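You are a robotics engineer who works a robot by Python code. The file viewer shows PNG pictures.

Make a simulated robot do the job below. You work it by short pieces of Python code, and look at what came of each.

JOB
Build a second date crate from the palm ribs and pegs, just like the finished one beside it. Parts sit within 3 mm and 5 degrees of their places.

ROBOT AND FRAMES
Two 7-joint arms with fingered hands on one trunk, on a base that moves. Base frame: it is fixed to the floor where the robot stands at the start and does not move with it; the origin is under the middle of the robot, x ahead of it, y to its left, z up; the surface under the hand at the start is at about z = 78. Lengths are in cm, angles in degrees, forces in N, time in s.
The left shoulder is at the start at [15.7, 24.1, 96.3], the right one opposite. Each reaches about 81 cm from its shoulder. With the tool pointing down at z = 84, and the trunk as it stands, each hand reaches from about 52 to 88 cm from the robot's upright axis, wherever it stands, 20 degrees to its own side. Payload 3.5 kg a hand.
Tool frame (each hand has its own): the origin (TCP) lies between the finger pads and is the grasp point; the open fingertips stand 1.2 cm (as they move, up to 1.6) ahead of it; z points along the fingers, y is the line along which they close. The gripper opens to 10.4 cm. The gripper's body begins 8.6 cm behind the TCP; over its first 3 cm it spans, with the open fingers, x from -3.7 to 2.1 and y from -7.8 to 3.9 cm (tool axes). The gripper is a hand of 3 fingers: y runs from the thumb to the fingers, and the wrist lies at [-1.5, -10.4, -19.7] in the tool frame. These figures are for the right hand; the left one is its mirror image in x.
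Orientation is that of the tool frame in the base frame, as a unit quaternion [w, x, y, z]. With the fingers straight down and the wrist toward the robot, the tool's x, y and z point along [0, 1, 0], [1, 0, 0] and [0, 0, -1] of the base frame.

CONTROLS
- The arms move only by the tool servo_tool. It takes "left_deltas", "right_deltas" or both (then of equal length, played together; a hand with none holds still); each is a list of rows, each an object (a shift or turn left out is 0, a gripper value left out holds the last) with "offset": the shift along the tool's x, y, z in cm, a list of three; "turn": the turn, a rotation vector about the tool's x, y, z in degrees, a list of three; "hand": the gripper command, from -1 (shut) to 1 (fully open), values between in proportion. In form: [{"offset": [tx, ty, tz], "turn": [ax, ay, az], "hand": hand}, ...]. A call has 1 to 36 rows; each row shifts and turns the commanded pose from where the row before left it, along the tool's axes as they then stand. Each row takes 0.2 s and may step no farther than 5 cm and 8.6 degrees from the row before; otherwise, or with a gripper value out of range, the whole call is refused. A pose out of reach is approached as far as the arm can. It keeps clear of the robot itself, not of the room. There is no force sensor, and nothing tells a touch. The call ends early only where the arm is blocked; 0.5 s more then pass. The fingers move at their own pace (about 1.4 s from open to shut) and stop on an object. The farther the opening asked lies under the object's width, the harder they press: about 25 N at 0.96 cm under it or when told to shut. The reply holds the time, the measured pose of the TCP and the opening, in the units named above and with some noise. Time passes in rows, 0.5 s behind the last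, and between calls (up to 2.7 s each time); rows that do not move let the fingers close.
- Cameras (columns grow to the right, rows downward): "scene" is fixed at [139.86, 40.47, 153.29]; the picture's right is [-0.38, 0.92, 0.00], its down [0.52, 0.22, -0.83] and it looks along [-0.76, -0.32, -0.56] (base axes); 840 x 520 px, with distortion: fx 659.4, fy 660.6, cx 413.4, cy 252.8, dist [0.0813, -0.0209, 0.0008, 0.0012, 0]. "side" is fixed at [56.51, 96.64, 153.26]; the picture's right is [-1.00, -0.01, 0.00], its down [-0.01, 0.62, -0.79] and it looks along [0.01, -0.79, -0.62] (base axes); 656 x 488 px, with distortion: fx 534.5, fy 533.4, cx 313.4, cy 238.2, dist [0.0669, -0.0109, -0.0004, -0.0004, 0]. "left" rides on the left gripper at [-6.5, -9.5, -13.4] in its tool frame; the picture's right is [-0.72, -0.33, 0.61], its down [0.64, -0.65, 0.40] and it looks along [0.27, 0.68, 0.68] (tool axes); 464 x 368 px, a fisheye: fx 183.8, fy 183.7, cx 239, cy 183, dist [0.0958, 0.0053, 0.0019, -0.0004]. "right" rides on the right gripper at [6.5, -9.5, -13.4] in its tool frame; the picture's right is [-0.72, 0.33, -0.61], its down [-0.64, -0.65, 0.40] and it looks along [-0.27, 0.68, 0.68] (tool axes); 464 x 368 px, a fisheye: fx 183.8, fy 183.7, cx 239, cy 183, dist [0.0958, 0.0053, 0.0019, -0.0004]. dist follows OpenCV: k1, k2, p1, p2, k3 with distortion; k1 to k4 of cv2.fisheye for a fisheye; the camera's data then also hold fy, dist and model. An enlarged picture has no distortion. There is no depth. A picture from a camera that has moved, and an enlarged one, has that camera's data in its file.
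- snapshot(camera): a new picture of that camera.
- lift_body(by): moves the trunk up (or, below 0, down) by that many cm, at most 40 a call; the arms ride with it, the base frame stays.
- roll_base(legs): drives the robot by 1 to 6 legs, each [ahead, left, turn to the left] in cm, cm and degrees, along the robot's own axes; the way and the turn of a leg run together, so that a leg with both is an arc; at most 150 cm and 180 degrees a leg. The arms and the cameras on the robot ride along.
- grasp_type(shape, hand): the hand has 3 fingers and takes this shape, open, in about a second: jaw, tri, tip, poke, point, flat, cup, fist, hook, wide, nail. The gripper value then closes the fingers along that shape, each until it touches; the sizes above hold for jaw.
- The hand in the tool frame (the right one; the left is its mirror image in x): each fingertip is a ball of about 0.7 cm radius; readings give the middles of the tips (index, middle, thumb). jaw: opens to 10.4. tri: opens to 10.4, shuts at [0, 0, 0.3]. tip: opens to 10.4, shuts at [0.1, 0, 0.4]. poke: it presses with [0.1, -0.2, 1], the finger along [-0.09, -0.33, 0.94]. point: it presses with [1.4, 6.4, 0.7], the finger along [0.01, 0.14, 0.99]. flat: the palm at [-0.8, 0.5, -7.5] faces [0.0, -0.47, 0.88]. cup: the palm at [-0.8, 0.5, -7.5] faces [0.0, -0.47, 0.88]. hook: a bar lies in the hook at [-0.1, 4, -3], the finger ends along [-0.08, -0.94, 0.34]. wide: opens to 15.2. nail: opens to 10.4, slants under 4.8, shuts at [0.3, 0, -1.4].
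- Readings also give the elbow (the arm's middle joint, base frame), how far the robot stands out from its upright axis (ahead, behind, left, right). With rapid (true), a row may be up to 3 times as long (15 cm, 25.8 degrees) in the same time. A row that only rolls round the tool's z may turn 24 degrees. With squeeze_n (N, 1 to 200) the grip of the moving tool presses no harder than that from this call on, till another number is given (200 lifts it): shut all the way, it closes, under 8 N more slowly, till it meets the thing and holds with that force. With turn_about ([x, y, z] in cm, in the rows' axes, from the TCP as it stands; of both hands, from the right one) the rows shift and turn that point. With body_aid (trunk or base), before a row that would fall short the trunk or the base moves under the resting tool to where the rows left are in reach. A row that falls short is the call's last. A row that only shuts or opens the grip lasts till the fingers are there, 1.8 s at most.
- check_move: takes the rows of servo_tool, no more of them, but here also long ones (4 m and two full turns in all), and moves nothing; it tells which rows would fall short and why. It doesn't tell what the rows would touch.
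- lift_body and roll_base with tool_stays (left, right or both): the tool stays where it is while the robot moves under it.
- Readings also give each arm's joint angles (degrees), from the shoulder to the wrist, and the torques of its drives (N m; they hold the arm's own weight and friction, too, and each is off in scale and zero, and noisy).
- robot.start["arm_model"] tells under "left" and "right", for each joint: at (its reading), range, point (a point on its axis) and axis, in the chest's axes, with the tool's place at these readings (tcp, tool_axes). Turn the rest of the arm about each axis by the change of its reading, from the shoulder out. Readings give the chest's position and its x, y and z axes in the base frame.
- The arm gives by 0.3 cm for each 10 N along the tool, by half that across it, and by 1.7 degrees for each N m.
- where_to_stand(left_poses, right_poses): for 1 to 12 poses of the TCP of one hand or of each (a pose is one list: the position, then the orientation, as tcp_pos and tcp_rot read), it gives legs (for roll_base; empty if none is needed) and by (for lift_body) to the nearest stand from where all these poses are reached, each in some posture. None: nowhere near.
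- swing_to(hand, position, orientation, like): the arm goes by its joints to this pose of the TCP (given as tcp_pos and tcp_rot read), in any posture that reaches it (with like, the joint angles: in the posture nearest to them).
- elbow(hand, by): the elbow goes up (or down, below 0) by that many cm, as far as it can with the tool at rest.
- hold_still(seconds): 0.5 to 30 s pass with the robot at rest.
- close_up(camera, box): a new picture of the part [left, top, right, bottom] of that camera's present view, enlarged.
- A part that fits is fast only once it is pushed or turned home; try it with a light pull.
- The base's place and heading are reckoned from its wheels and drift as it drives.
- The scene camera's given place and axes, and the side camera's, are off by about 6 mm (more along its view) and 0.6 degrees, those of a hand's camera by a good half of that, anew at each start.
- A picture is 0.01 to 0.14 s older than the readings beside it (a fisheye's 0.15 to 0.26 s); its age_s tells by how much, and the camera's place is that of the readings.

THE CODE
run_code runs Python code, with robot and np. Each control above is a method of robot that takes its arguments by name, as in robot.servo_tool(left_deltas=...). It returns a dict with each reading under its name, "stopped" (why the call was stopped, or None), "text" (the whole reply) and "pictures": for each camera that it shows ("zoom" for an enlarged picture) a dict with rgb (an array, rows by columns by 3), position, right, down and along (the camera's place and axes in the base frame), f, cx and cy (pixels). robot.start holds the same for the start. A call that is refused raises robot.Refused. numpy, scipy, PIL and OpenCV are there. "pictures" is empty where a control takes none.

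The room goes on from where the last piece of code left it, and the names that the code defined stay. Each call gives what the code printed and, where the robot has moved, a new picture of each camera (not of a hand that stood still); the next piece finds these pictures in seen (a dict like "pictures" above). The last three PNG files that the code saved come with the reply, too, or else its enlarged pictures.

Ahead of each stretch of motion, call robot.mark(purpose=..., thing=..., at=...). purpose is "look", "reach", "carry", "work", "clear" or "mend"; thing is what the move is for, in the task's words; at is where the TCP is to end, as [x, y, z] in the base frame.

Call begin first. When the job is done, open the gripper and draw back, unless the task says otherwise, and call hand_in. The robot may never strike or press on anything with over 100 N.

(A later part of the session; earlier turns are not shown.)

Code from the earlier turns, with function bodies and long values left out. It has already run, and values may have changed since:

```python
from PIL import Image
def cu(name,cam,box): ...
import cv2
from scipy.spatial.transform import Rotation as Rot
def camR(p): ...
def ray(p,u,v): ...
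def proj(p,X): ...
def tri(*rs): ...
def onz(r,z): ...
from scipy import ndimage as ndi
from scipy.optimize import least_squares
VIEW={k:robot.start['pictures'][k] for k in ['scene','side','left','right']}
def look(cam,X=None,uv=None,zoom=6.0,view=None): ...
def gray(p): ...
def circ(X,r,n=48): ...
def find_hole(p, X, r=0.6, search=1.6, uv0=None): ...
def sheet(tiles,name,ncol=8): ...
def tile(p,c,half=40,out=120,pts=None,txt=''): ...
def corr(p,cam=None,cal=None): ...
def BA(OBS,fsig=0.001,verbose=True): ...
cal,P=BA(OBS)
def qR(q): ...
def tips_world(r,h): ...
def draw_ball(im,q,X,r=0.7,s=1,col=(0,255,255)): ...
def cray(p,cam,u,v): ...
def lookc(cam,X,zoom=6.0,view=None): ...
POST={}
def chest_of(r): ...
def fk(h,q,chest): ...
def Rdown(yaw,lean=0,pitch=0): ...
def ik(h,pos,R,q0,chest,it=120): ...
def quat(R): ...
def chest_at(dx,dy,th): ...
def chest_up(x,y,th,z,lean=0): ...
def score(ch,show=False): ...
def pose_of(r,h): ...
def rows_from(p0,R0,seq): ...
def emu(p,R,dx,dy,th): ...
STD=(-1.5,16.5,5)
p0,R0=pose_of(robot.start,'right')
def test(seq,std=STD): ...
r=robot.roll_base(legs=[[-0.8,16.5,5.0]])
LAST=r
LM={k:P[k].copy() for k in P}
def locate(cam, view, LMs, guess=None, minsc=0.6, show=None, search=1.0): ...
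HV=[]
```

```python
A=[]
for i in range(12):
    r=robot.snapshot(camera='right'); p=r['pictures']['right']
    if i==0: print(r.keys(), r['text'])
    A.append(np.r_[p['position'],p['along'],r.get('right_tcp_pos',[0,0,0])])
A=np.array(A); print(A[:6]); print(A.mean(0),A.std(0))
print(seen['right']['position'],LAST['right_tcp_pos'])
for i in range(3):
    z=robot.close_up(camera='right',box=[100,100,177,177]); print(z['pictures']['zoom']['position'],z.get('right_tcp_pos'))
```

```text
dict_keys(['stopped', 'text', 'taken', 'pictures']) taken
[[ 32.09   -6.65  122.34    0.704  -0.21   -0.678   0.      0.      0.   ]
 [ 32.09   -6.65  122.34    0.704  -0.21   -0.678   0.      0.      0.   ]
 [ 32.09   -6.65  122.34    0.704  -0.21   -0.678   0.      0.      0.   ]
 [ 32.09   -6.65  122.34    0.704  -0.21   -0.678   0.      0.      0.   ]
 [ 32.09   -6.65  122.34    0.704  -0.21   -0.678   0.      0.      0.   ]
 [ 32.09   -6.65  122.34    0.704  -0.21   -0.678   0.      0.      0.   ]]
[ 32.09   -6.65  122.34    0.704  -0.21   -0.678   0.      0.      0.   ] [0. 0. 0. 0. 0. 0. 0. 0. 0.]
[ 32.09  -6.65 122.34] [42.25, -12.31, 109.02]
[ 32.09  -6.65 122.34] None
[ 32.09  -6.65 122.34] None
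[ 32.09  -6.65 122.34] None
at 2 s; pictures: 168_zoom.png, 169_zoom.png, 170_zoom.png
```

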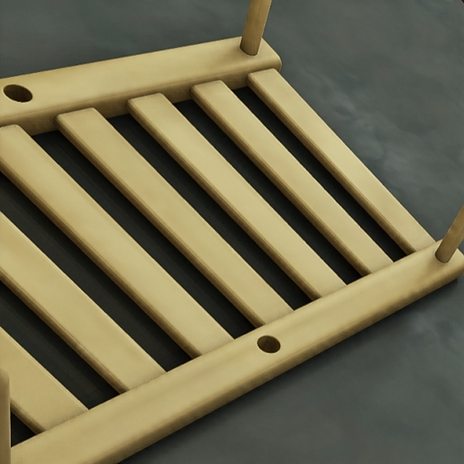

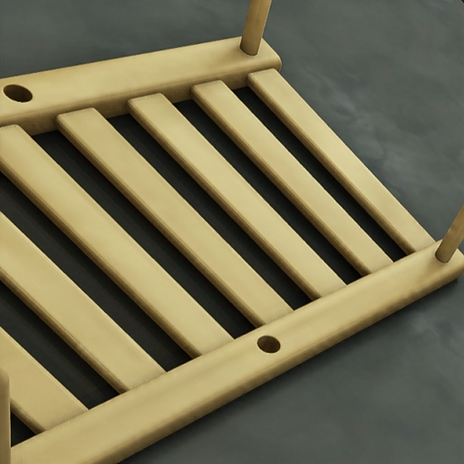

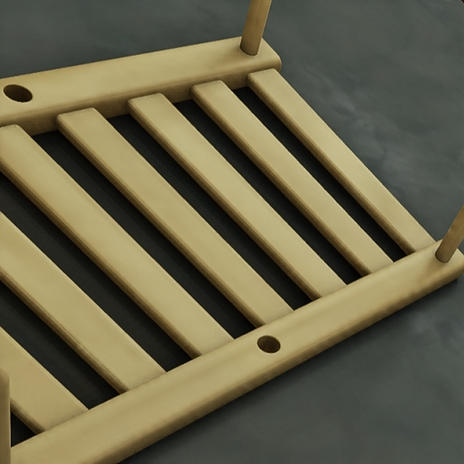

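```python
ps,Rs=pose_of(robot.start,'right'); ps=ps+[-0.05,0.12,0]
cs=corr(VIEW['right'],'right')
MOUNT=dict(p=Rs.T@(cs['position']-ps),R=camR(cs)@Rs)   # camera in tool axes
print(MOUNT)
def tool_world(view,T):
    q=corr(view,'right'); Rc=camR(q)@T[0].T; pc=T[0]@q['position']+T[1]
    Rt=Rc.T@MOUNT['R']; return pc-Rt@MOUNT['p'],Rt
def ypr(R):  # yaw, and small tilts about base x,y
    M=R@Rdown(0).T; yaw=np.degrees(np.arctan2(M[1,0]-M[0,1],M[0,0]+M[1,1]))
    return np.r_[yaw,np.degrees(Rot.from_matrix(R@Rdown(yaw).T).as_rotvec())[:2]]
pw,Rw_=tool_world(HV[0]['view'],HV[0]['T']); pr,Rr=pose_of(LAST,'right')
print(pw,ypr(Rw_),pr,ypr(Rr))
def smooth_path(p0,R0,wps,vmax=3.0,wmax=7.0,blend=3.0,ease=True):
    # polyline through wps [(p,R,hand)], corners rounded, eased at both ends; returns list of (p,R,hand)
    P_=[np.array(p0,float)]+[np.array(w[0],float) for w in wps]; Rs_=[R0]+[w[1] for w in wps]
    Hs=[w[2] if len(w)>2 else None for w in wps]
    d=[max(np.linalg.norm(P_[i+1]-P_[i]),np.degrees(Rot.from_matrix(Rs_[i].T@Rs_[i+1]).magnitude())*vmax/wmax,1e-6) for i in range(len(wps))]
    s=np.r_[0,np.cumsum(d)]; N=600; ss=np.linspace(0,s[-1],N)
    rv=np.array([Rot.from_matrix(R@R0.T).as_rotvec() for R in Rs_])
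    Y=np.c_[np.array(P_),rv]; Yi=np.stack([np.interp(ss,s,Y[:,j]) for j in range(6)],1)
    k=int(blend/(s[-1]/N)) if len(wps)>1 else 0; k=min(k,N//3)
    if k>1:
        pad=np.vstack([2*Yi[0]-Yi[k:0:-1],Yi,2*Yi[-1]-Yi[-2:-k-2:-1]]); w=np.hanning(2*k+1); w/=w.sum()
        Yi=np.stack([np.convolve(pad[:,j],w,'valid') for j in range(6)],1)
    n=max(1,int(np.ceil(s[-1]/vmax))); 
    if ease and n>1:
        n+=2; v=np.ones(n); v[0]=0.4; v[-1]=0.3; 
        if n>4: v[1]=0.75; v[-2]=0.6
        while s[-1]/v.sum()>vmax: v=np.insert(v,2,1.0)
    else: v=np.ones(n)
    t=np.cumsum(v)/v.sum()*s[-1]; out=[]
    for x in t:
        y=np.array([np.interp(x,ss,Yi[:,j]) for j in range(6)]); seg=min(np.searchsorted(s,x-1e-6)-1,len(wps)-1)
        out.append((y[:3],Rot.from_rotvec(y[3:]).as_matrix()@R0,Hs[max(seg,0)]))
    return out
def gapcmd(g): return float(np.clip(g/5.2-1,-1,1))
def ribpose(n,off=0):
    a,b=LM[n+'_a'],LM[n+'_b']; u=(b-a)/np.linalg.norm(b-a)
    return (a+b)/2+off*u, np.degrees(np.arctan2(u[1],u[0]))-90
CUR=[pw,Rw_]
c,y=ribpose('ps1'); print(c,y)
seq=smooth_path(*CUR,[(np.r_[c[:2]+[0,2],92],Rdown(y),gapcmd(3.7)),(np.r_[c[:2],84.5],Rdown(y),gapcmd(3.7))],vmax=3.5)
RR=rows_from(*CUR,seq)
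pl,Rl=pose_of(LAST,'left')
n=len(RR); w=np.array([np.linalg.norm(a['offset']) for a in RR]); w=np.cumsum(w)/w.sum()
tgt=np.array([44,62,106.]); 
LL=rows_from(pl,Rl,[(pl+(tgt-pl)*x,Rdown(4.9-15*x)) for x in w])
print(n); print(robot.check_move(right_deltas=RR,left_deltas=LL)['text'])
for t_,y_ in (([44,62,106],-10),([44,62,106],10),([46,62,104],20)): print(ik('left',np.array(t_),Rdown(y_),LAST['left_joint angles'],chest_of(LAST))[:3])
```

```text
{'p': array([  6.522,  -9.278, -13.495]), 'R': array([[-0.72 ,  0.329, -0.611],
       [-0.643, -0.646,  0.41 ],
       [-0.26 ,  0.689,  0.677]])}
[ 42.281 -12.676 109.073] [ 4.812 -0.014  0.075] [ 42.25 -12.31 109.02] [4.782 0.    0.   ]
[ 46.669 -32.747  80.798] -3.9999013459746493
12
every row is in reach
left fingertips at the last pose, as now bent (base frame): [[49.6, 60.3, 105.8], [50.0, 61.9, 105.7], [38.2, 62.9, 105.9]]
right fingertips at the last pose, as now bent (base frame): [[52.5, -32.2, 84.2], [52.5, -33.9, 84.1], [40.8, -32.0, 84.3]]
(array([ 139.847,   72.643,  -60.254,   95.136,   97.846, -107.889,   12.56 ]), np.float64(1.4157431771816528e-15), np.float64(7.111290419195399))
(array([ 143.851,   71.832,  -64.404,  101.138,   89.309, -111.596,   32.334]), np.float64(9.248824174754441e-15), np.float64(3.4038564200142503))
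(array([ 142.745,   71.015,  -68.531,  103.899,   83.833, -110.543,   42.406]), np.float64(8.002814062786041e-15), np.float64(4.45720627468117))
at 2 s; pictures: scene, side
```

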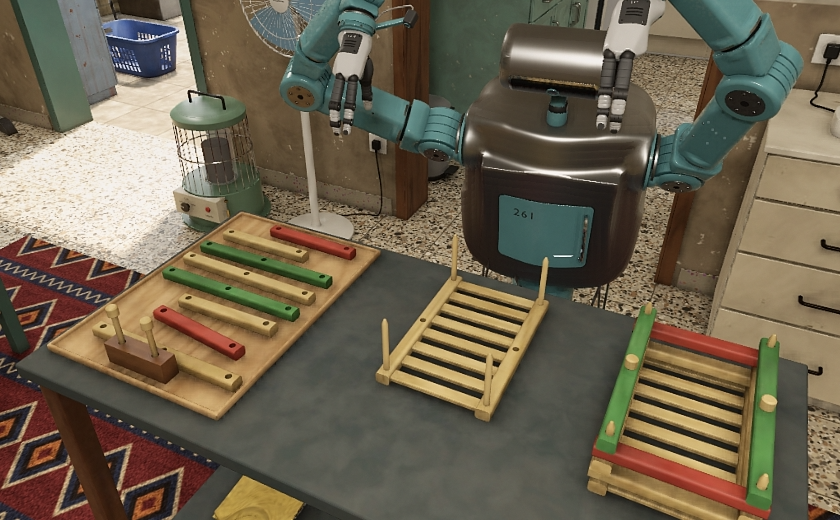

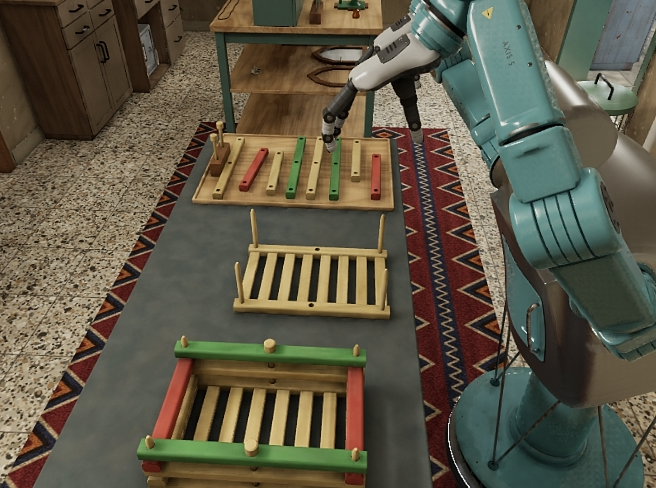

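```python
robot.mark(purpose='reach',thing='plain short palm rib',at=[46.7,-32.4,80.2])
LAST=robot.servo_tool(right_deltas=RR,left_deltas=LL); print(LAST['text'])
CUR=[seq[-1][0],seq[-1][1]]
TW=HV[0]['T']
def where(show=None,LMs=None,search=0.8):
    global TW
    v=robot.snapshot(camera='right')['pictures']['right']
    T,obs=locate('right',v,LMs or LM,guess=TW,show=show,search=search)
    p,R=tool_world(v,T); pr,Rr=pose_of(LAST,'right')
    print('world',p,ypr(R),'| cmd',CUR[0],ypr(CUR[1]),'| reading',pr,ypr(Rr))
    HV.append(dict(h='right',p=pr,R=Rr,obs=obs,T=T,pw=p,Rw=R,cmd=list(CUR),q=LAST['right_joint angles'],view={a:b for a,b in v.items() if a!='rgb'}))
    return p,R
pw,Rw_=where()
def tipview(p,R,name='tv.png',dz=0):
    tw=p+np.array(LAST['right_fingertips'])@R.T; row=[]
    for cam in('scene','side'):
        q=lookc(cam,tw.mean(0)+[0,0,dz]); im=q['rgb'].copy()
        for t in tw: draw_ball(im,q,t)
        row.append(im[:489])
    Image.fromarray(np.hstack(row)).save(name)
tipview(pw,Rw_)
```

```text
time_s: 5.0
left_tcp_pos: [43.89, 61.98, 105.99]
left_tcp_rot: [0.001, 0.765, 0.644, 0.0]
left_finger_gap: 10.35
left_shape: jaw
left_fingertips: [[-0.61, 5.8, 0.28], [1.07, 5.96, 0.37], [-0.03, -5.91, 0.21]]
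left_joint angles: [143.5, 73.0, -63.9, 95.0, 98.8, -107.3, 12.7]
left_joint torques: [7.25, -4.97, 4.08, -0.27, -0.02, 0.58, -0.01]
left_elbow: [18.78, 71.11, 102.87]
right_tcp_pos: [46.66, -32.41, 84.58]
right_tcp_rot: [-0.001, 0.733, 0.681, 0.001]
right_finger_gap: 3.82
right_shape: jaw
right_fingertips: [[0.67, 2.57, 0.37], [-1.14, 2.63, 0.48], [0.06, -2.57, 0.28]]
right_joint angles: [136.9, 112.2, -89.2, 118.1, 83.7, -78.6, 14.3]
right_joint torques: [1.2, -5.98, 4.35, 0.4, 0.04, 0.88, 0.11]
right_elbow: [10.58, -35.5, 92.37]
left joints allow a turn about the tool's z of: [60.0, -50.0]
right joints allow a turn about the tool's z of: [70.0, -110.0]
trunk travel left (down, up): [-6.5, 68.9]
robot x, y, heading: [-1.65, 16.91, 4.6]
stands out: [57.0, 24.0, 58.6, 59.6]
chest position: [12.37, 18.13, 96.85]
chest axes: [[0.9178, 0.0786, -0.3893], [-0.0854, 0.9963, 0.0], [0.3879, 0.0332, 0.9211]]
right 16 holes; cam shift/rot [ 0.197 -0.264  0.201  0.02  -0.149  0.038] sd [0.006 0.011 0.011 0.027 0.02  0.013] rms px 0.15
world [ 46.611 -32.59   84.607] [-4.128  0.088 -0.105] | cmd [ 46.669 -32.747  84.5  ] [-4.  0. -0.] | reading [ 46.66 -32.41  84.58] [-4.212  0.162 -0.006]
at 5 s; pictures: scene, right, left, side, tv.png
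```

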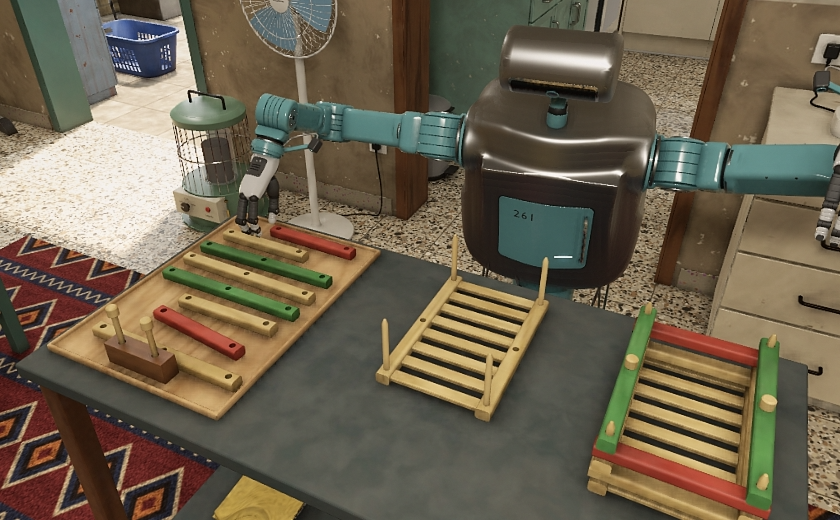

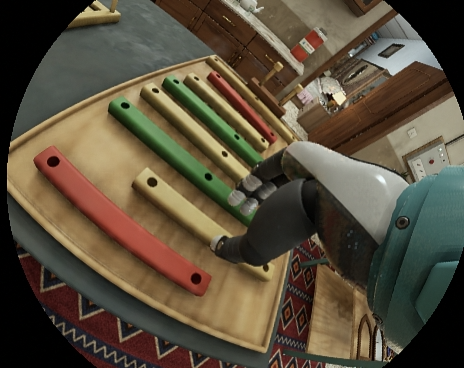

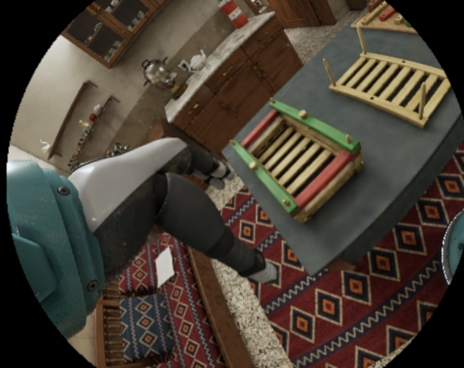

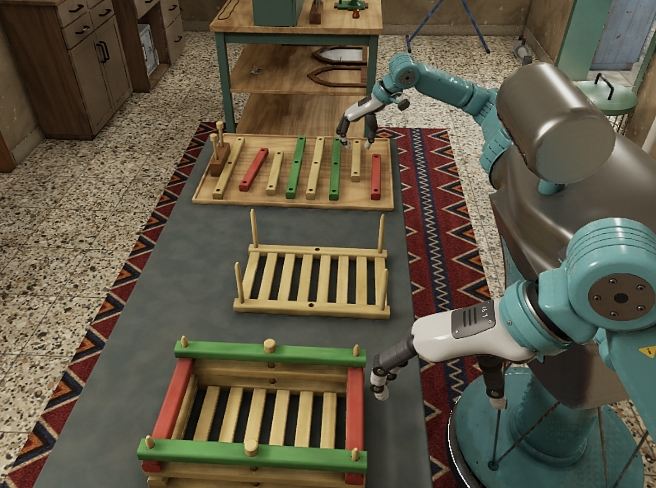

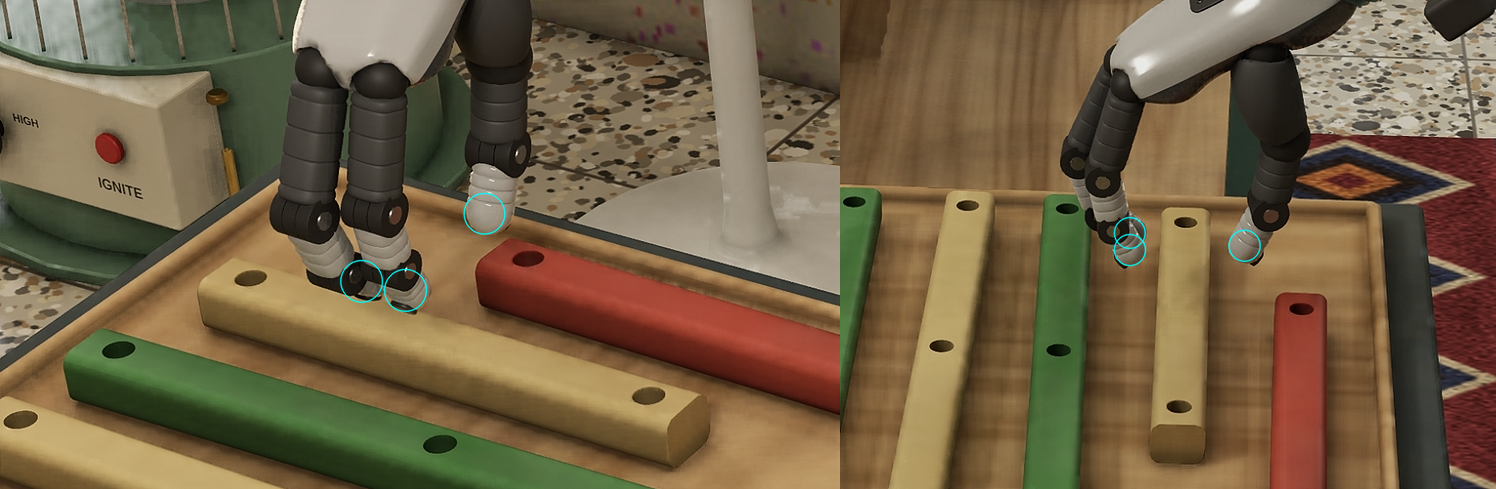

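```python
tw=pw+np.array(LAST['right_fingertips'])@Rw_.T
fa=lookc('scene',tw.mean(0)); fb=lookc('side',tw.mean(0))
def crop(q,X,half,out=700):
    c=proj(q,X)[0]; s=out/(2*half); Mx=np.array([[s,0,out/2-s*c[0]],[0,s,out/2-s*c[1]]])
    z=dict(q); z['rgb']=cv2.warpAffine(q['rgb'],Mx,(out,out),flags=cv2.INTER_CUBIC); z['f']=q['f']*s; z['cx']=q['cx']*s+Mx[0,2]; z['cy']=q['cy']*s+Mx[1,2]
    return z
def bright(im,g=0.6): return (255*(im/255.)**g).astype(np.uint8)
fa=crop(fa,pw+[0,0,1],150); fb=crop(fb,pw+[0,0,1],140)
Image.fromarray(bright(np.hstack([fa['rgb'],fb['rgb']]))).save('pa.png')
hc=robot.close_up(camera='right',box=[195,150,315,270])['pictures']['zoom']
Image.fromarray(bright(hc['rgb'])).resize((928,928),Image.BICUBIC).save('pb.png')
```

```text
at 5 s; pictures: pa.png, pb.png
```

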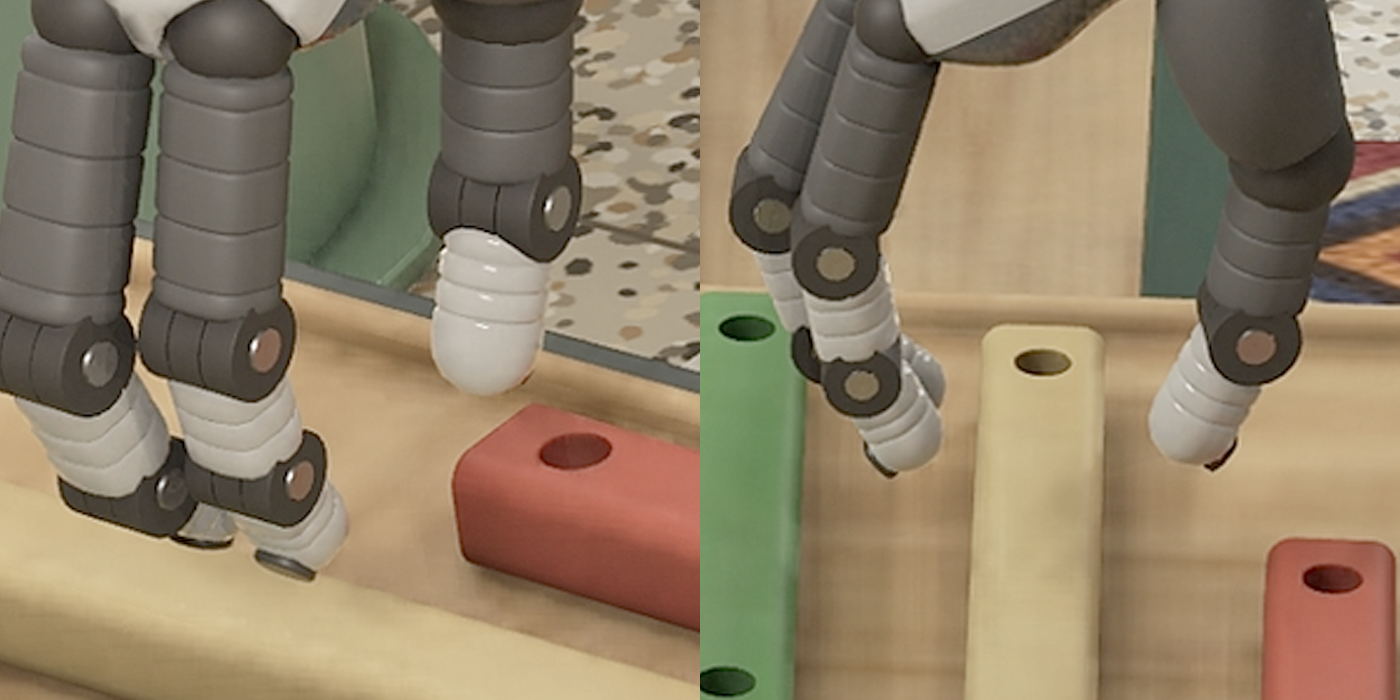

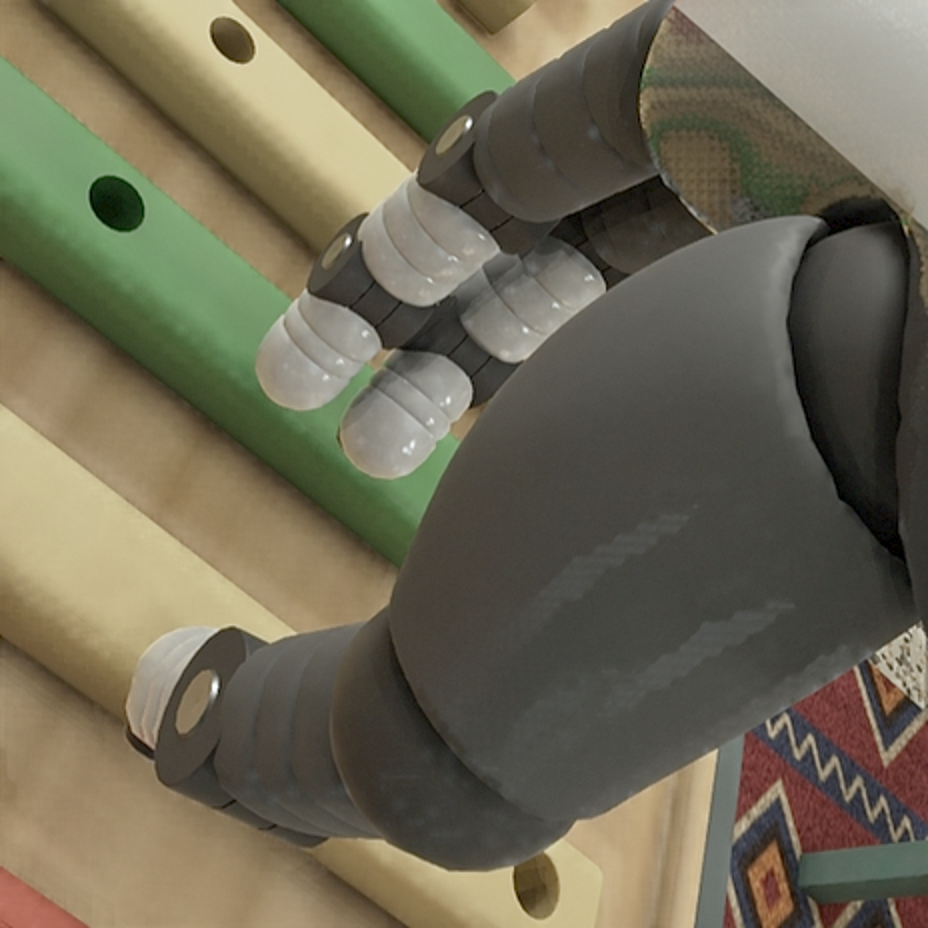

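```python
for n,(u,v) in {'idx_dip':((301,479),(862,385)),'idx_pip':((264,350),(833,262)),'mid_pip':((100,363),(771,214)),'th_ip':((556,207),(1256,347)),'th_tip':((484,345),(1190,425)),'idx_tip':((305,528),(905,436)),'idx_nail':((285,568),(880,461))}.items():
    X,e=tri(ray(fa,*u),ray(fb,v[0]-700,v[1])); print(n,Rw_.T@(X-pw),e)
print('cm/px',((pw-fb['position'])@fb['along'])/fb['f'])
print('mid dip',Rw_.T@(onz(ray(fa,170,487),pw[2]+0.45)-pw))
```

```text
idx_dip [ 1.714  3.313 -1.083] [0.005, 0.005]
idx_pip [ 1.937  3.896 -3.579] [0.006, 0.006]
mid_pip [-0.004  5.074 -3.484] [0.007, 0.007]
th_ip [ 1.081 -3.635 -1.78 ] [0.012, 0.012]
th_tip [ 0.27  -2.58   0.236] [0.022, 0.022]
idx_tip [0.928 2.531 0.353] [0.019, 0.019]
idx_nail [0.832 2.951 0.873] [0.029, 0.029]
cm/px 0.018025737082892568
mid dip [-0.564  3.511 -0.445]
at 5 s; pictures: none, as the robot has not moved
```

```python
def play(seq,extra=(),**kw):
    global LAST,CUR
    rows=rows_from(*CUR,seq)+list(extra)
    LAST=robot.servo_tool(right_deltas=rows,**kw)
    if seq: CUR=[np.array(seq[-1][0]),seq[-1][1]]
    print('t',LAST['time_s'],'rows',len(rows),'stopped',LAST['stopped'],'gap',LAST['right_finger_gap'],'tips',LAST['right_fingertips'],'q',LAST['right_joint angles'],'tau',LAST['right_joint torques'])
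    return LAST
def go(wps,extra=(),vmax=3.5,blend=3.0,wmax=7.0,**kw): return play(smooth_path(*CUR,wps,vmax=vmax,blend=blend,wmax=wmax),extra,**kw)
CUR=[pw,Rw_]
c,y=ribpose('ps1')
go([(np.r_[c[0]-0.05,c[1],82.5],Rdown(y),gapcmd(3.2)),(np.r_[c[0]-0.05,c[1],80.27],Rdown(y),gapcmd(3.2))],vmax=1.2,blend=0.5,extra=[{},{'hand':-1}])
del_=lambda n:[LM.pop(k) for k in list(LM) if k.startswith(n+'_')]
RIB0={k:v.copy() for k,v in LM.items()}
del_('ps1')
pw,Rw_=where()
def holes3d(Xs,cams=('scene','side','right'),search=0.8,show='hs.png',T=None,minsc=0.35):
    out=[];tiles=[]
    for X in Xs:
        rs=[];us=[]
        for cam in cams:
            if cam=='right':
                v=HV[-1]['view']; v=dict(v,rgb=VIEW['right']['rgb']); Rg,tg=T or HV[-1]['T']
                def tw(q):
                    q=dict(q); q['position']=Rg@q['position']+tg
                    for a in('right','down','along'): q[a]=Rg@q[a]
                    return q
                vv=tw(corr(v,cam)); uv=proj(vv,X)[0]
                if not(12<uv[0]<452 and 12<uv[1]<356): continue
                q=tw(corr(look(cam,uv=uv,view=v),cam))
            else: q=lookc(cam,X)
            c,r,rms,sc=find_hole(q,X,r=0.548,search=search)
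            ok=rms<0.7 and sc>minsc and abs(r-0.548)<0.04
            hf=int(max(40,2.2*np.abs(proj(q,circ(X,0.55))-proj(q,X)).max()))
            tiles.append(tile(q,c,half=hf,out=180,pts=np.vstack([c,proj(q,circ(X,r,16))-proj(q,X)[0]+c]),txt=cam+(' ok' if ok else ' no')))
            if ok: rs.append(ray(q,*c)); us.append(cam)
        if len(rs)>=2: Y,e=tri(*rs)
        elif rs: Y,e=onz(rs[0],X[2]),'single'
        else: Y,e=None,None
        print('hole',Y,e,us); out.append(Y)
    if show: sheet(tiles,show,6)
    return out
H=holes3d([RIB0['ps1_a'],RIB0['ps1_b']])
print([Rw_.T@(h-pw) for h in H],[h-RIB0[k] for h,k in zip(H,['ps1_a','ps1_b'])])
```

```text
t 7.6 rows 8 stopped None gap 2.07 tips [[0.52, 1.7, 0.37], [-1.14, 1.73, 0.44], [0.0, -1.67, 0.28]] q [135.4, 115.1, -96.2, 119.4, 80.5, -70.8, 13.2] tau [1.0, -5.07, 4.56, 0.75, 0.08, 0.96, 0.08]
right 15 holes; cam shift/rot [ 0.096 -0.398  0.126  0.021 -0.09   0.08 ] sd [0.006 0.011 0.009 0.025 0.017 0.014] rms px 0.28
world [ 46.667 -32.755  80.294] [-3.663  0.072 -0.108] | cmd [ 46.619 -32.747  80.27 ] [-4.  0.  0.] | reading [ 46.67 -32.46  80.08] [-3.648  0.157 -0.167]
hole [ 45.977 -41.198  80.808] [0.004, 0.006, 0.009] ['scene', 'side', 'right']
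hole [ 47.301 -24.312  80.753] [0.017, 0.066, 0.076] ['scene', 'side', 'right']
[array([-8.469, -0.149, -0.526]), array([ 8.467,  0.093, -0.448])] [array([-0.1  ,  0.015,  0.01 ]), array([ 0.04 , -0.032, -0.045])]
at 8 s; pictures: scene, right, side, hs.png
```

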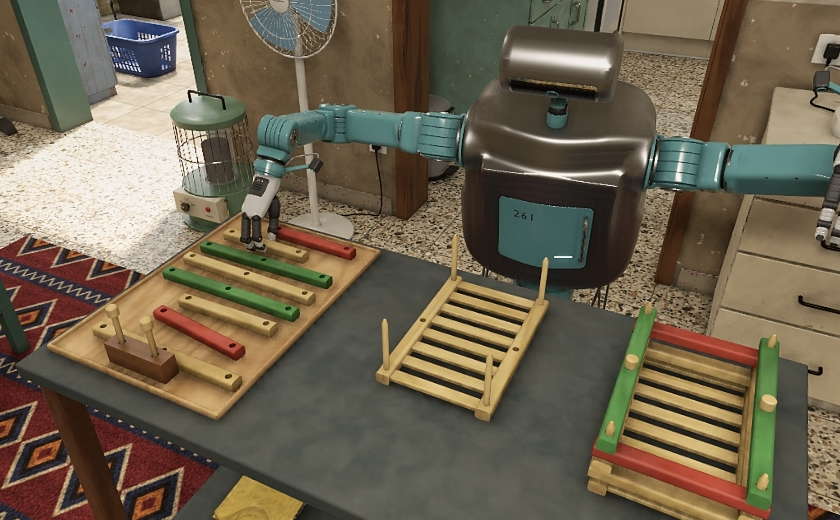

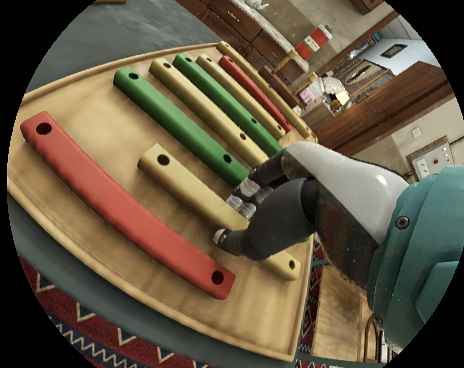

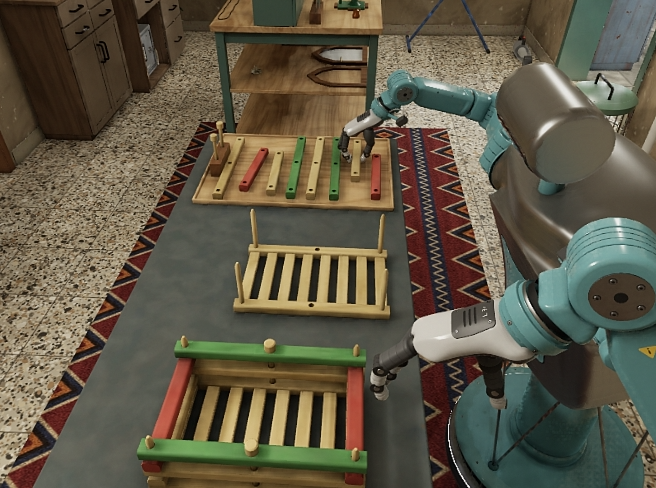

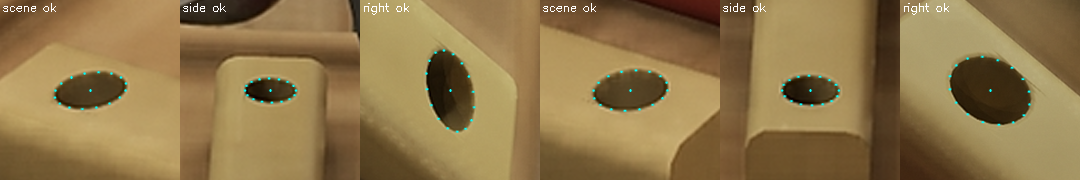

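```python
def frame(u,up):
    u=u/np.linalg.norm(u); w=up-u*(up@u); w/=np.linalg.norm(w); return np.c_[u,np.cross(w,u),w]
def target_for(Ht,upt,A,B,ztop):
    Ft=frame(Ht[1]-Ht[0],upt); d=np.array(B)-A; d[2]=0
    R=frame(d,np.array([0,0,1.]))@Ft.T; m=(np.array(A)+B)/2; m[2]=ztop
    return m-R@((Ht[0]+Ht[1])/2),R
Ht=[Rw_.T@(h-pw) for h in H]; Ht[1][2]=-0.5; UP=Rw_.T@[0,0,1.]
CUR=[pw,Rw_]
PA,PB=POST['fr'],POST['fl']
pt,Rt=target_for(Ht,UP,PA,PB,92.8); print(pt,ypr(Rt))
robot.mark(purpose='carry',thing='plain short palm rib',at=[round(pt[0],1),round(pt[1],1),81.7])
go([(pw+[0,0,6],Rw_),(np.array([58,-14,94]),Rt),(pt+[-0.5,-1.5,1.5],Rt),(pt,Rt)],vmax=3.5,blend=4,extra=[{}])
del LM['hole_r'],LM['hole_l']; LM['hole_r']=RIB0['hole_r']; LM['hole_l']=RIB0['hole_l']
```

```text
[71.154 14.249 92.287] [-2.857  0.082 -0.107]
t 12.7 rows 21 stopped None gap 1.85 tips [[0.47, 1.7, 0.26], [-1.14, 1.73, 0.44], [-0.13, -1.6, 0.18]] q [132.0, 15.7, -91.3, 69.3, 73.4, -82.6, 62.1] tau [10.63, 0.84, 4.24, -1.93, -0.31, 0.55, 0.03]
at 13 s; pictures: scene, right, side
```

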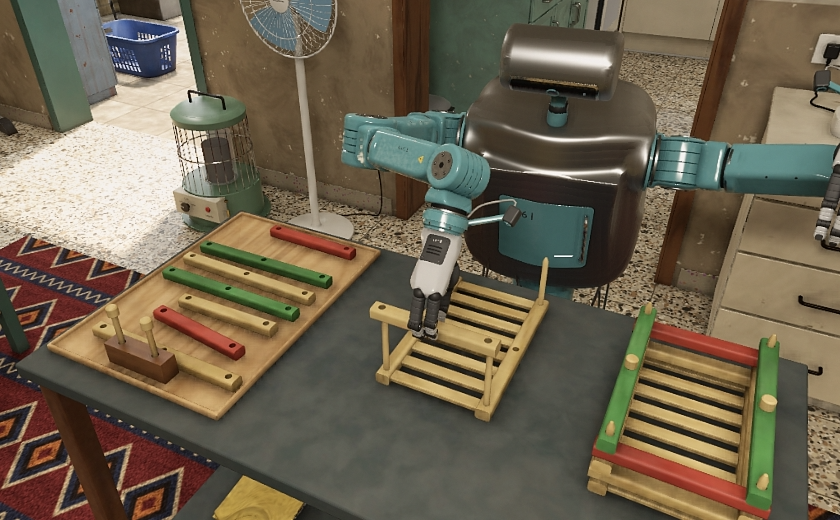

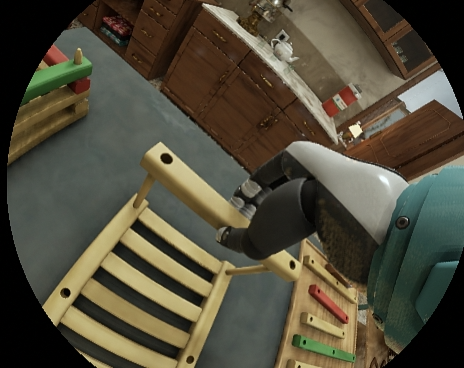

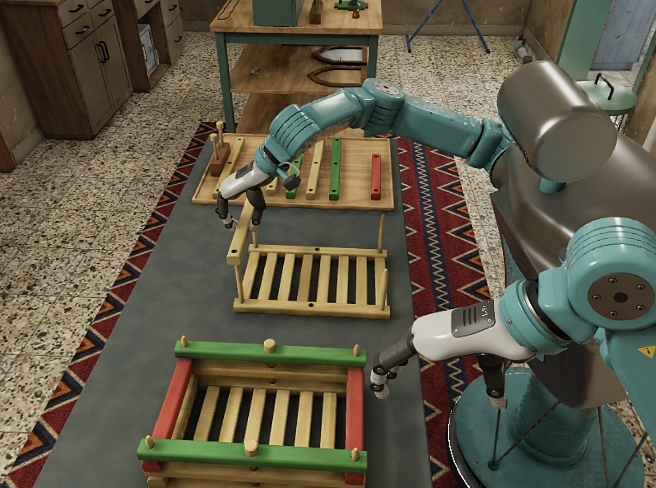

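```python
pw,Rw_=where()
H=holes3d([pw+Rw_@h for h in Ht],search=1.2)
print('in tool',[Rw_.T@(h-pw) for h in H if h is not None]); print('err',H[0]-PA,H[1]-PB)
e1=lookc('side',H[1]+[0,0,-2]); e2=lookc('scene',(H[0]+H[1])/2+[0,0,-1],zoom=5)
Image.fromarray(crop(e1,H[1]+[0,-2,-1],150,800)['rgb']).save('pa.png'); Image.fromarray(e2['rgb']).save('pb.png')
```

```text
right 9 holes; cam shift/rot [ 0.048 -0.33   0.076 -0.06  -0.035  0.037] sd [0.031 0.024 0.035 0.044 0.06  0.015] rms px 0.11
world [71.238 14.099 91.957] [-3.228 -0.059  0.034] | cmd [71.154 14.249 92.287] [-2.857  0.082 -0.107] | reading [71.39 14.35 91.98] [-3.241  0.083  0.079]
hole [70.651  5.463 92.463] [0.047, 0.047] ['scene', 'right']
hole [71.935 22.396 92.629] [0.027, 0.049, 0.066] ['scene', 'side', 'right']
in tool [array([-8.657, -0.1  , -0.497]), array([ 8.322,  0.229, -0.681])]
err [ 0.07  -0.319  2.325] [ 0.266 -0.32   2.49 ]
at 13 s; pictures: hs.png, pa.png, pb.png
```

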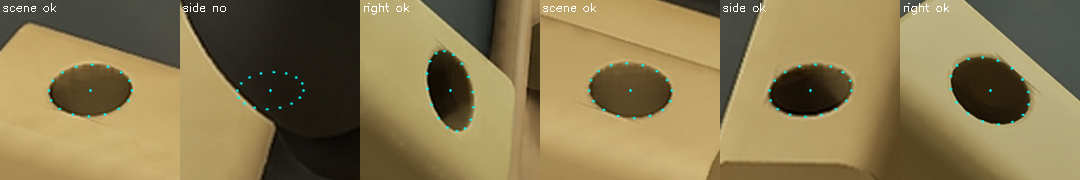

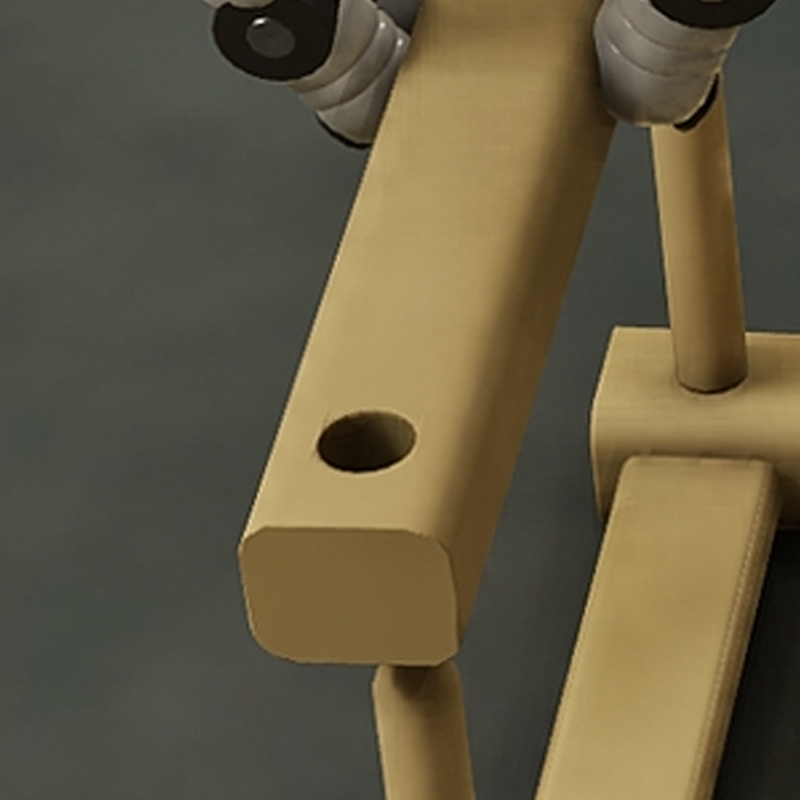

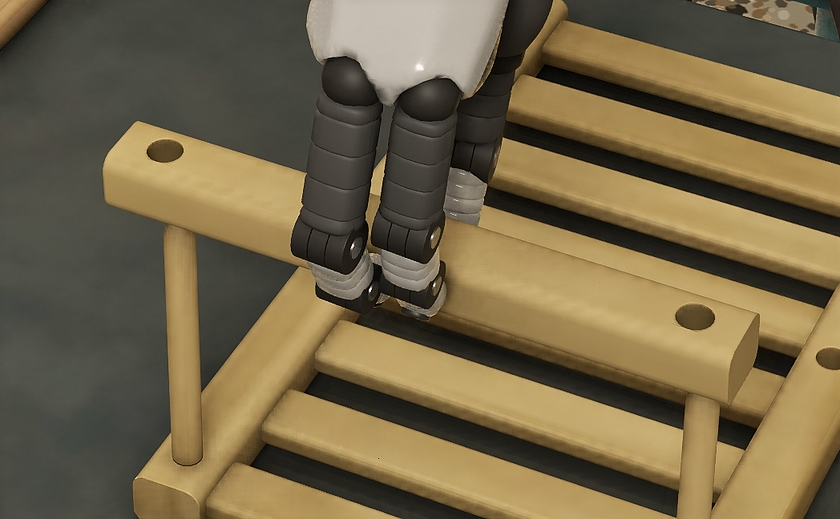

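```python
def rim(p,X,r=0.548,search=0.8,R=None):
    c,rr,rms,sc=find_hole(p,X,r=r,search=search)
    g=ndi.gaussian_filter(p['rgb'].astype(float).max(2),0.7)
    E=proj(p,circ(X,rr,96))-proj(p,X)[0]
    tg=np.roll(E,-1,0)-np.roll(E,1,0); n=np.c_[tg[:,1],-tg[:,0]]; n/=np.linalg.norm(n,axis=1)[:,None]; n*=np.sign((n*E).sum(1))[:,None]
    ts=np.arange(-3.5,3.51,0.05); Pp=(c+E)[:,None,:]+n[:,None,:]*ts[None,:,None]
    v=ndi.map_coordinates(g,[Pp[...,1],Pp[...,0]],order=3,mode='nearest'); dv=ndi.gaussian_filter1d(v,6,axis=1,order=1)
    k=dv.argmax(1); good=(k>3)&(k<len(ts)-4)&(dv.max(1)>0.3*np.median(dv.max(1)))
    ok=rms<0.8 and sc>0.33 and abs(rr-0.548)<0.04
    return c,Pp[np.arange(len(E)),k][good],ok,rr
def handview(X):
    v=dict(HV[-1]['view'],rgb=VIEW['right']['rgb']); Rg,tg=HV[-1]['T']
    def tw(q):
        q=dict(q); q['position']=Rg@q['position']+tg
        for a in('right','down','along'): q[a]=Rg@q[a]
        return q
    vv=tw(corr(v,'right')); uv=proj(vv,X)[0]
    if not(12<uv[0]<452 and 12<uv[1]<356): return None
    return tw(corr(look('right',uv=uv,view=v),'right'))
def fit_rib(A,B,cams=('scene','side','right'),search=1.0,show='hs.png',mid=False):
    A=np.array(A);B=np.array(B); L=16.97 if np.linalg.norm(B-A)<22 else 26.945
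    F0=frame(B-A,np.array([0,0,1.])); m0=(A+B)/2; obs=[];tiles=[]
    for s in ([-1,0,1] if mid else [-1,1]):
        X=m0+F0[:,0]*s*L/2
        for cam in cams:
            q=handview(X) if cam=='right' else lookc(cam,X)
            if q is None: continue
            c,pts,ok,rr=rim(q,X,search=search)
            hf=int(max(40,2.2*np.abs(proj(q,circ(X,0.55))-proj(q,X)).max()))
            tiles.append(tile(q,c,half=hf,out=180,pts=pts[::4] if len(pts) else c,txt='%d '%s+cam+(' ok' if ok else ' no')))
            if ok:
                d=np.c_[(pts[:,0]-q['cx'])/q['f'],(pts[:,1]-q['cy'])/q['f'],np.ones(len(pts))]@camR(q)
                obs.append((s,cam,q,pts,d))
    if show: sheet(tiles,show,6)
    def pose(x): return m0+x[:3],Rot.from_rotvec(np.radians(x[3:6])).as_matrix()@F0
    def f(x):
        m,Fr=pose(x); out=[]
        for j,(s,cam,q,pts,d) in enumerate(obs):
            o=q['position']+(x[6:9] if cam=='right' else 0); C=m+Fr[:,0]*s*L/2; n=Fr[:,2]
            Y=o+d*(((C-o)@n)/(d@n))[:,None]; w=Y-C; rho=np.linalg.norm(w,axis=1); w/=rho[:,None]
            qq=dict(q,position=o); e0=proj(qq,C+w*0.548); tt=proj(qq,C+w*0.548+0.01*np.cross(n,w))-e0
            nn=np.c_[tt[:,1],-tt[:,0]]; nn/=np.linalg.norm(nn,axis=1)[:,None]; nn*=np.sign((nn*(e0-proj(qq,C))).sum(1))[:,None]
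            out.append((((pts-e0)*nn).sum(1)-x[9+j])/0.6)
        return np.r_[np.concatenate(out),x[6:9]/0.06,x[9:]/0.3,x[:6]/5]
    o=least_squares(f,np.zeros(9+len(obs)),loss='soft_l1'); sd=np.sqrt(np.diag(np.linalg.inv(o.jac.T@o.jac)))
    m,Fr=pose(o.x); roll=np.degrees(np.arcsin(Fr[2,1])); slope=np.degrees(np.arcsin(Fr[2,0]))
    print('views',[(s,c) for s,c,*_ in obs],'rms',round(0.6*np.sqrt(np.mean(o.fun**2)),2),'handcam off',o.x[6:9],'bias',o.x[9:].round(2))
    print(' A',m-Fr[:,0]*L/2,'B',m+Fr[:,0]*L/2,'slope %.2f roll %.2f'%(slope,roll),'sd',sd[:6])
    return m,Fr,L
fit_rib(RIB0['red2_a'],RIB0['red2_b'],show=None,cams=('scene','side'))
fit_rib(RIB0['ps2_a'],RIB0['ps2_b'],show=None,cams=('scene','side'))
m,Fr,L=fit_rib(*H)
print(m-Fr[:,0]*L/2-PA,m+Fr[:,0]*L/2-PB)
```

```text
views [(-1, 'scene'), (1, 'scene')] rms 0.07 handcam off [-0.  0.  0.] bias [0.06 0.07]
 A [ 72.878 -36.08   81.092] B [ 76.139 -19.426  81.164] slope 0.24 roll -0.05 sd [0.357 0.363 0.394 0.285 0.382 0.203]
views [(-1, 'scene'), (1, 'scene'), (1, 'side')] rms 0.07 handcam off [-0.  0. -0.] bias [ 0.06  0.07 -0.06]
 A [ 68.024 -34.755  80.795] B [ 68.923 -17.809  80.79 ] slope -0.02 roll -0.19 sd [0.004 0.005 0.004 0.024 0.353 0.018]
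views [(-1, 'scene'), (-1, 'right'), (1, 'scene'), (1, 'side'), (1, 'right')] rms 0.16 handcam off [ 0.032 -0.057  0.1  ] bias [ 0.1   0.08  0.14 -0.02  0.23]
 A [70.694  5.457 92.547] B [71.968 22.379 92.659] slope 0.38 roll 1.21 sd [0.003 0.002 0.002 0.019 0.223 0.008]
[ 0.113 -0.324  2.408] [ 0.299 -0.337  2.52 ]
at 13 s; pictures: hs.png
```

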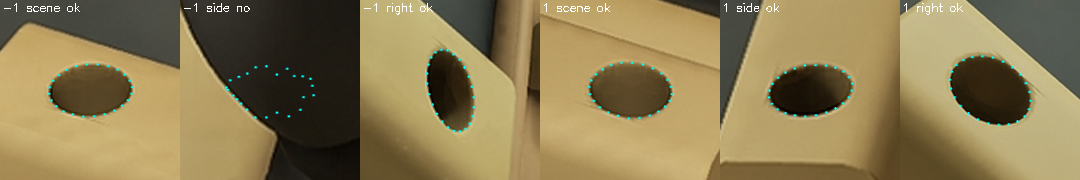

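```python
def corrected(m,Fr,PA,PB,ztop):
    d=np.array(PB)-PA; d[2]=0; dR=frame(d,np.array([0,0,1.]))@Fr.T; mt=(np.array(PA)+PB)/2; mt[2]=ztop
    return mt+dR@(CUR[0]-m),dR@CUR[1]
CUR=[pw+[0.03,-0.06,0.1],Rw_]
INH=(CUR[1].T@(m-CUR[0]),CUR[1].T@Fr)
p1,R1=corrected(m,Fr,PA,PB,92.5); print(p1-CUR[0],ypr(R1))
play([(p1,R1),(p1-[0,0,0.6],R1)],extra=[{}])
```

```text
[-0.196  0.326 -0.105] [-2.602 -0.513 -1.15 ]
t 13.5 rows 3 stopped None gap 1.85 tips [[0.47, 1.7, 0.26], [-1.14, 1.73, 0.44], [-0.13, -1.6, 0.18]] q [131.4, 16.3, -91.8, 72.1, 71.7, -81.7, 63.5] tau [10.05, 0.32, 4.14, -1.57, -0.36, 0.65, 0.1]
at 14 s; pictures: scene, right, side
```

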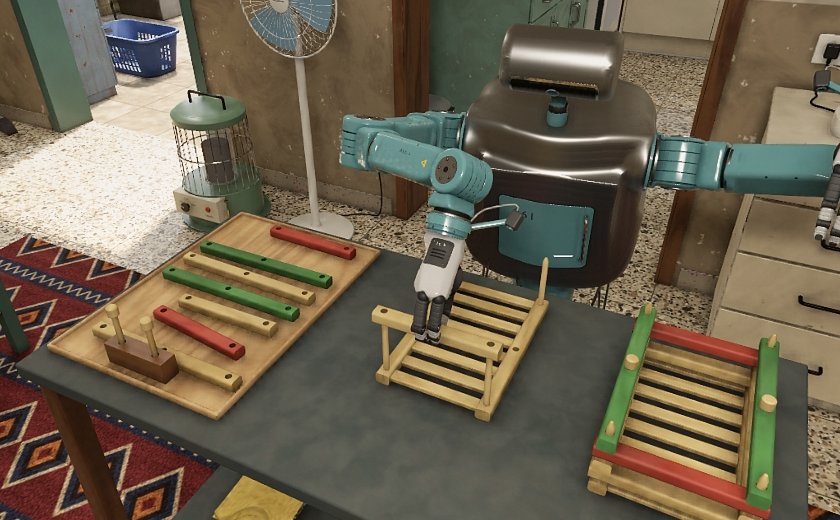

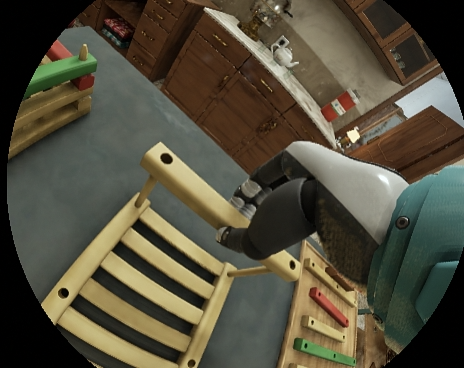

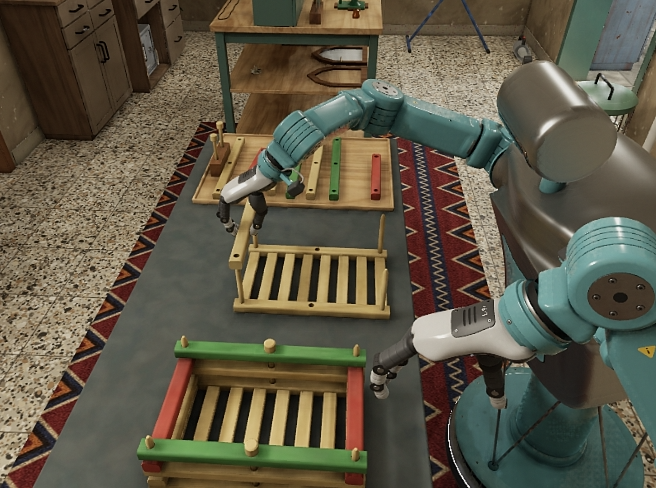

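```python
def measure(L,PA,PB,**kw):
    global pw,Rw_,m,Fr
    pw,Rw_=where()
    mg=pw+Rw_@INH[0]; Fg=Rw_@INH[1]
    m,Fr,L=fit_rib(mg-Fg[:,0]*L/2,mg+Fg[:,0]*L/2,**kw)
    print('err A',m-Fr[:,0]*L/2-PA,'err B',m+Fr[:,0]*L/2-PB,'in hand',Rw_.T@(m-pw),np.degrees(Rot.from_matrix(Rw_.T@Fr@INH[1].T).as_rotvec()))
measure(L,PA,PB)
```

```text
right 8 holes; cam shift/rot [ 0.169 -0.53   0.318 -0.02  -0.03   0.044] sd [0.033 0.024 0.035 0.047 0.068 0.015] rms px 0.06
world [71.129 14.344 91.41 ] [-2.291 -0.59  -1.251] | cmd [71.072 14.365 91.352] [-2.602 -0.513 -1.15 ] | reading [71.14 14.74 91.22] [-2.269 -0.512 -1.286]
views [(-1, 'scene'), (-1, 'right'), (1, 'scene'), (1, 'side'), (1, 'right')] rms 0.17 handcam off [-0.016  0.004 -0.074] bias [0.08 0.1  0.12 0.05 0.16]
 A [70.665  5.759 91.902] B [71.647 22.7   91.891] slope -0.03 roll -0.15 sd [0.003 0.002 0.003 0.016 0.226 0.008]
err A [ 0.084 -0.023  1.763] err B [-0.022 -0.016  1.753] in hand [-0.118  0.043 -0.485] [-0.049  0.043 -0.048]
at 14 s; pictures: hs.png
```

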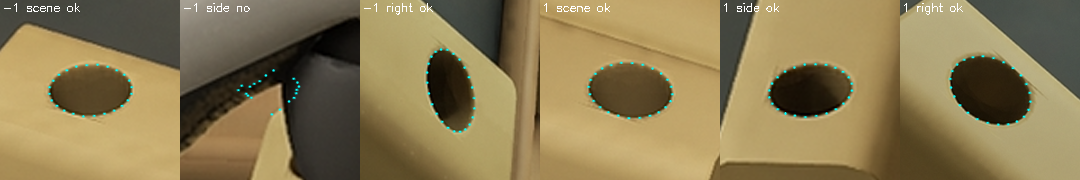

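```python
def slide(PA,PB,ztop,v=1.3,extra=({},)):
    p1,R1=corrected(m,Fr,PA,PB,m[2]); D=m[2]-ztop
    ds=[0.4,0.9]; 
    while ds[-1]<D-1.0: ds.append(min(ds[-1]+v,D-0.9))
    ds=[d for d in ds if d<D-0.4]+[D-0.3,D]
    play([(p1-[0,0,d],R1) for d in ds],extra=list(extra))
slide(PA,PB,82.25)
```

```text
t 16.0 rows 11 stopped None gap 1.77 tips [[0.59, 1.6, 0.37], [-1.1, 1.57, 0.39], [-0.11, -1.55, 0.3]] q [122.8, 18.4, -96.4, 78.8, 63.6, -75.7, 72.5] tau [10.02, -0.23, 4.48, -0.7, -0.44, 0.49, 0.02]
at 16 s; pictures: scene, right, side
```

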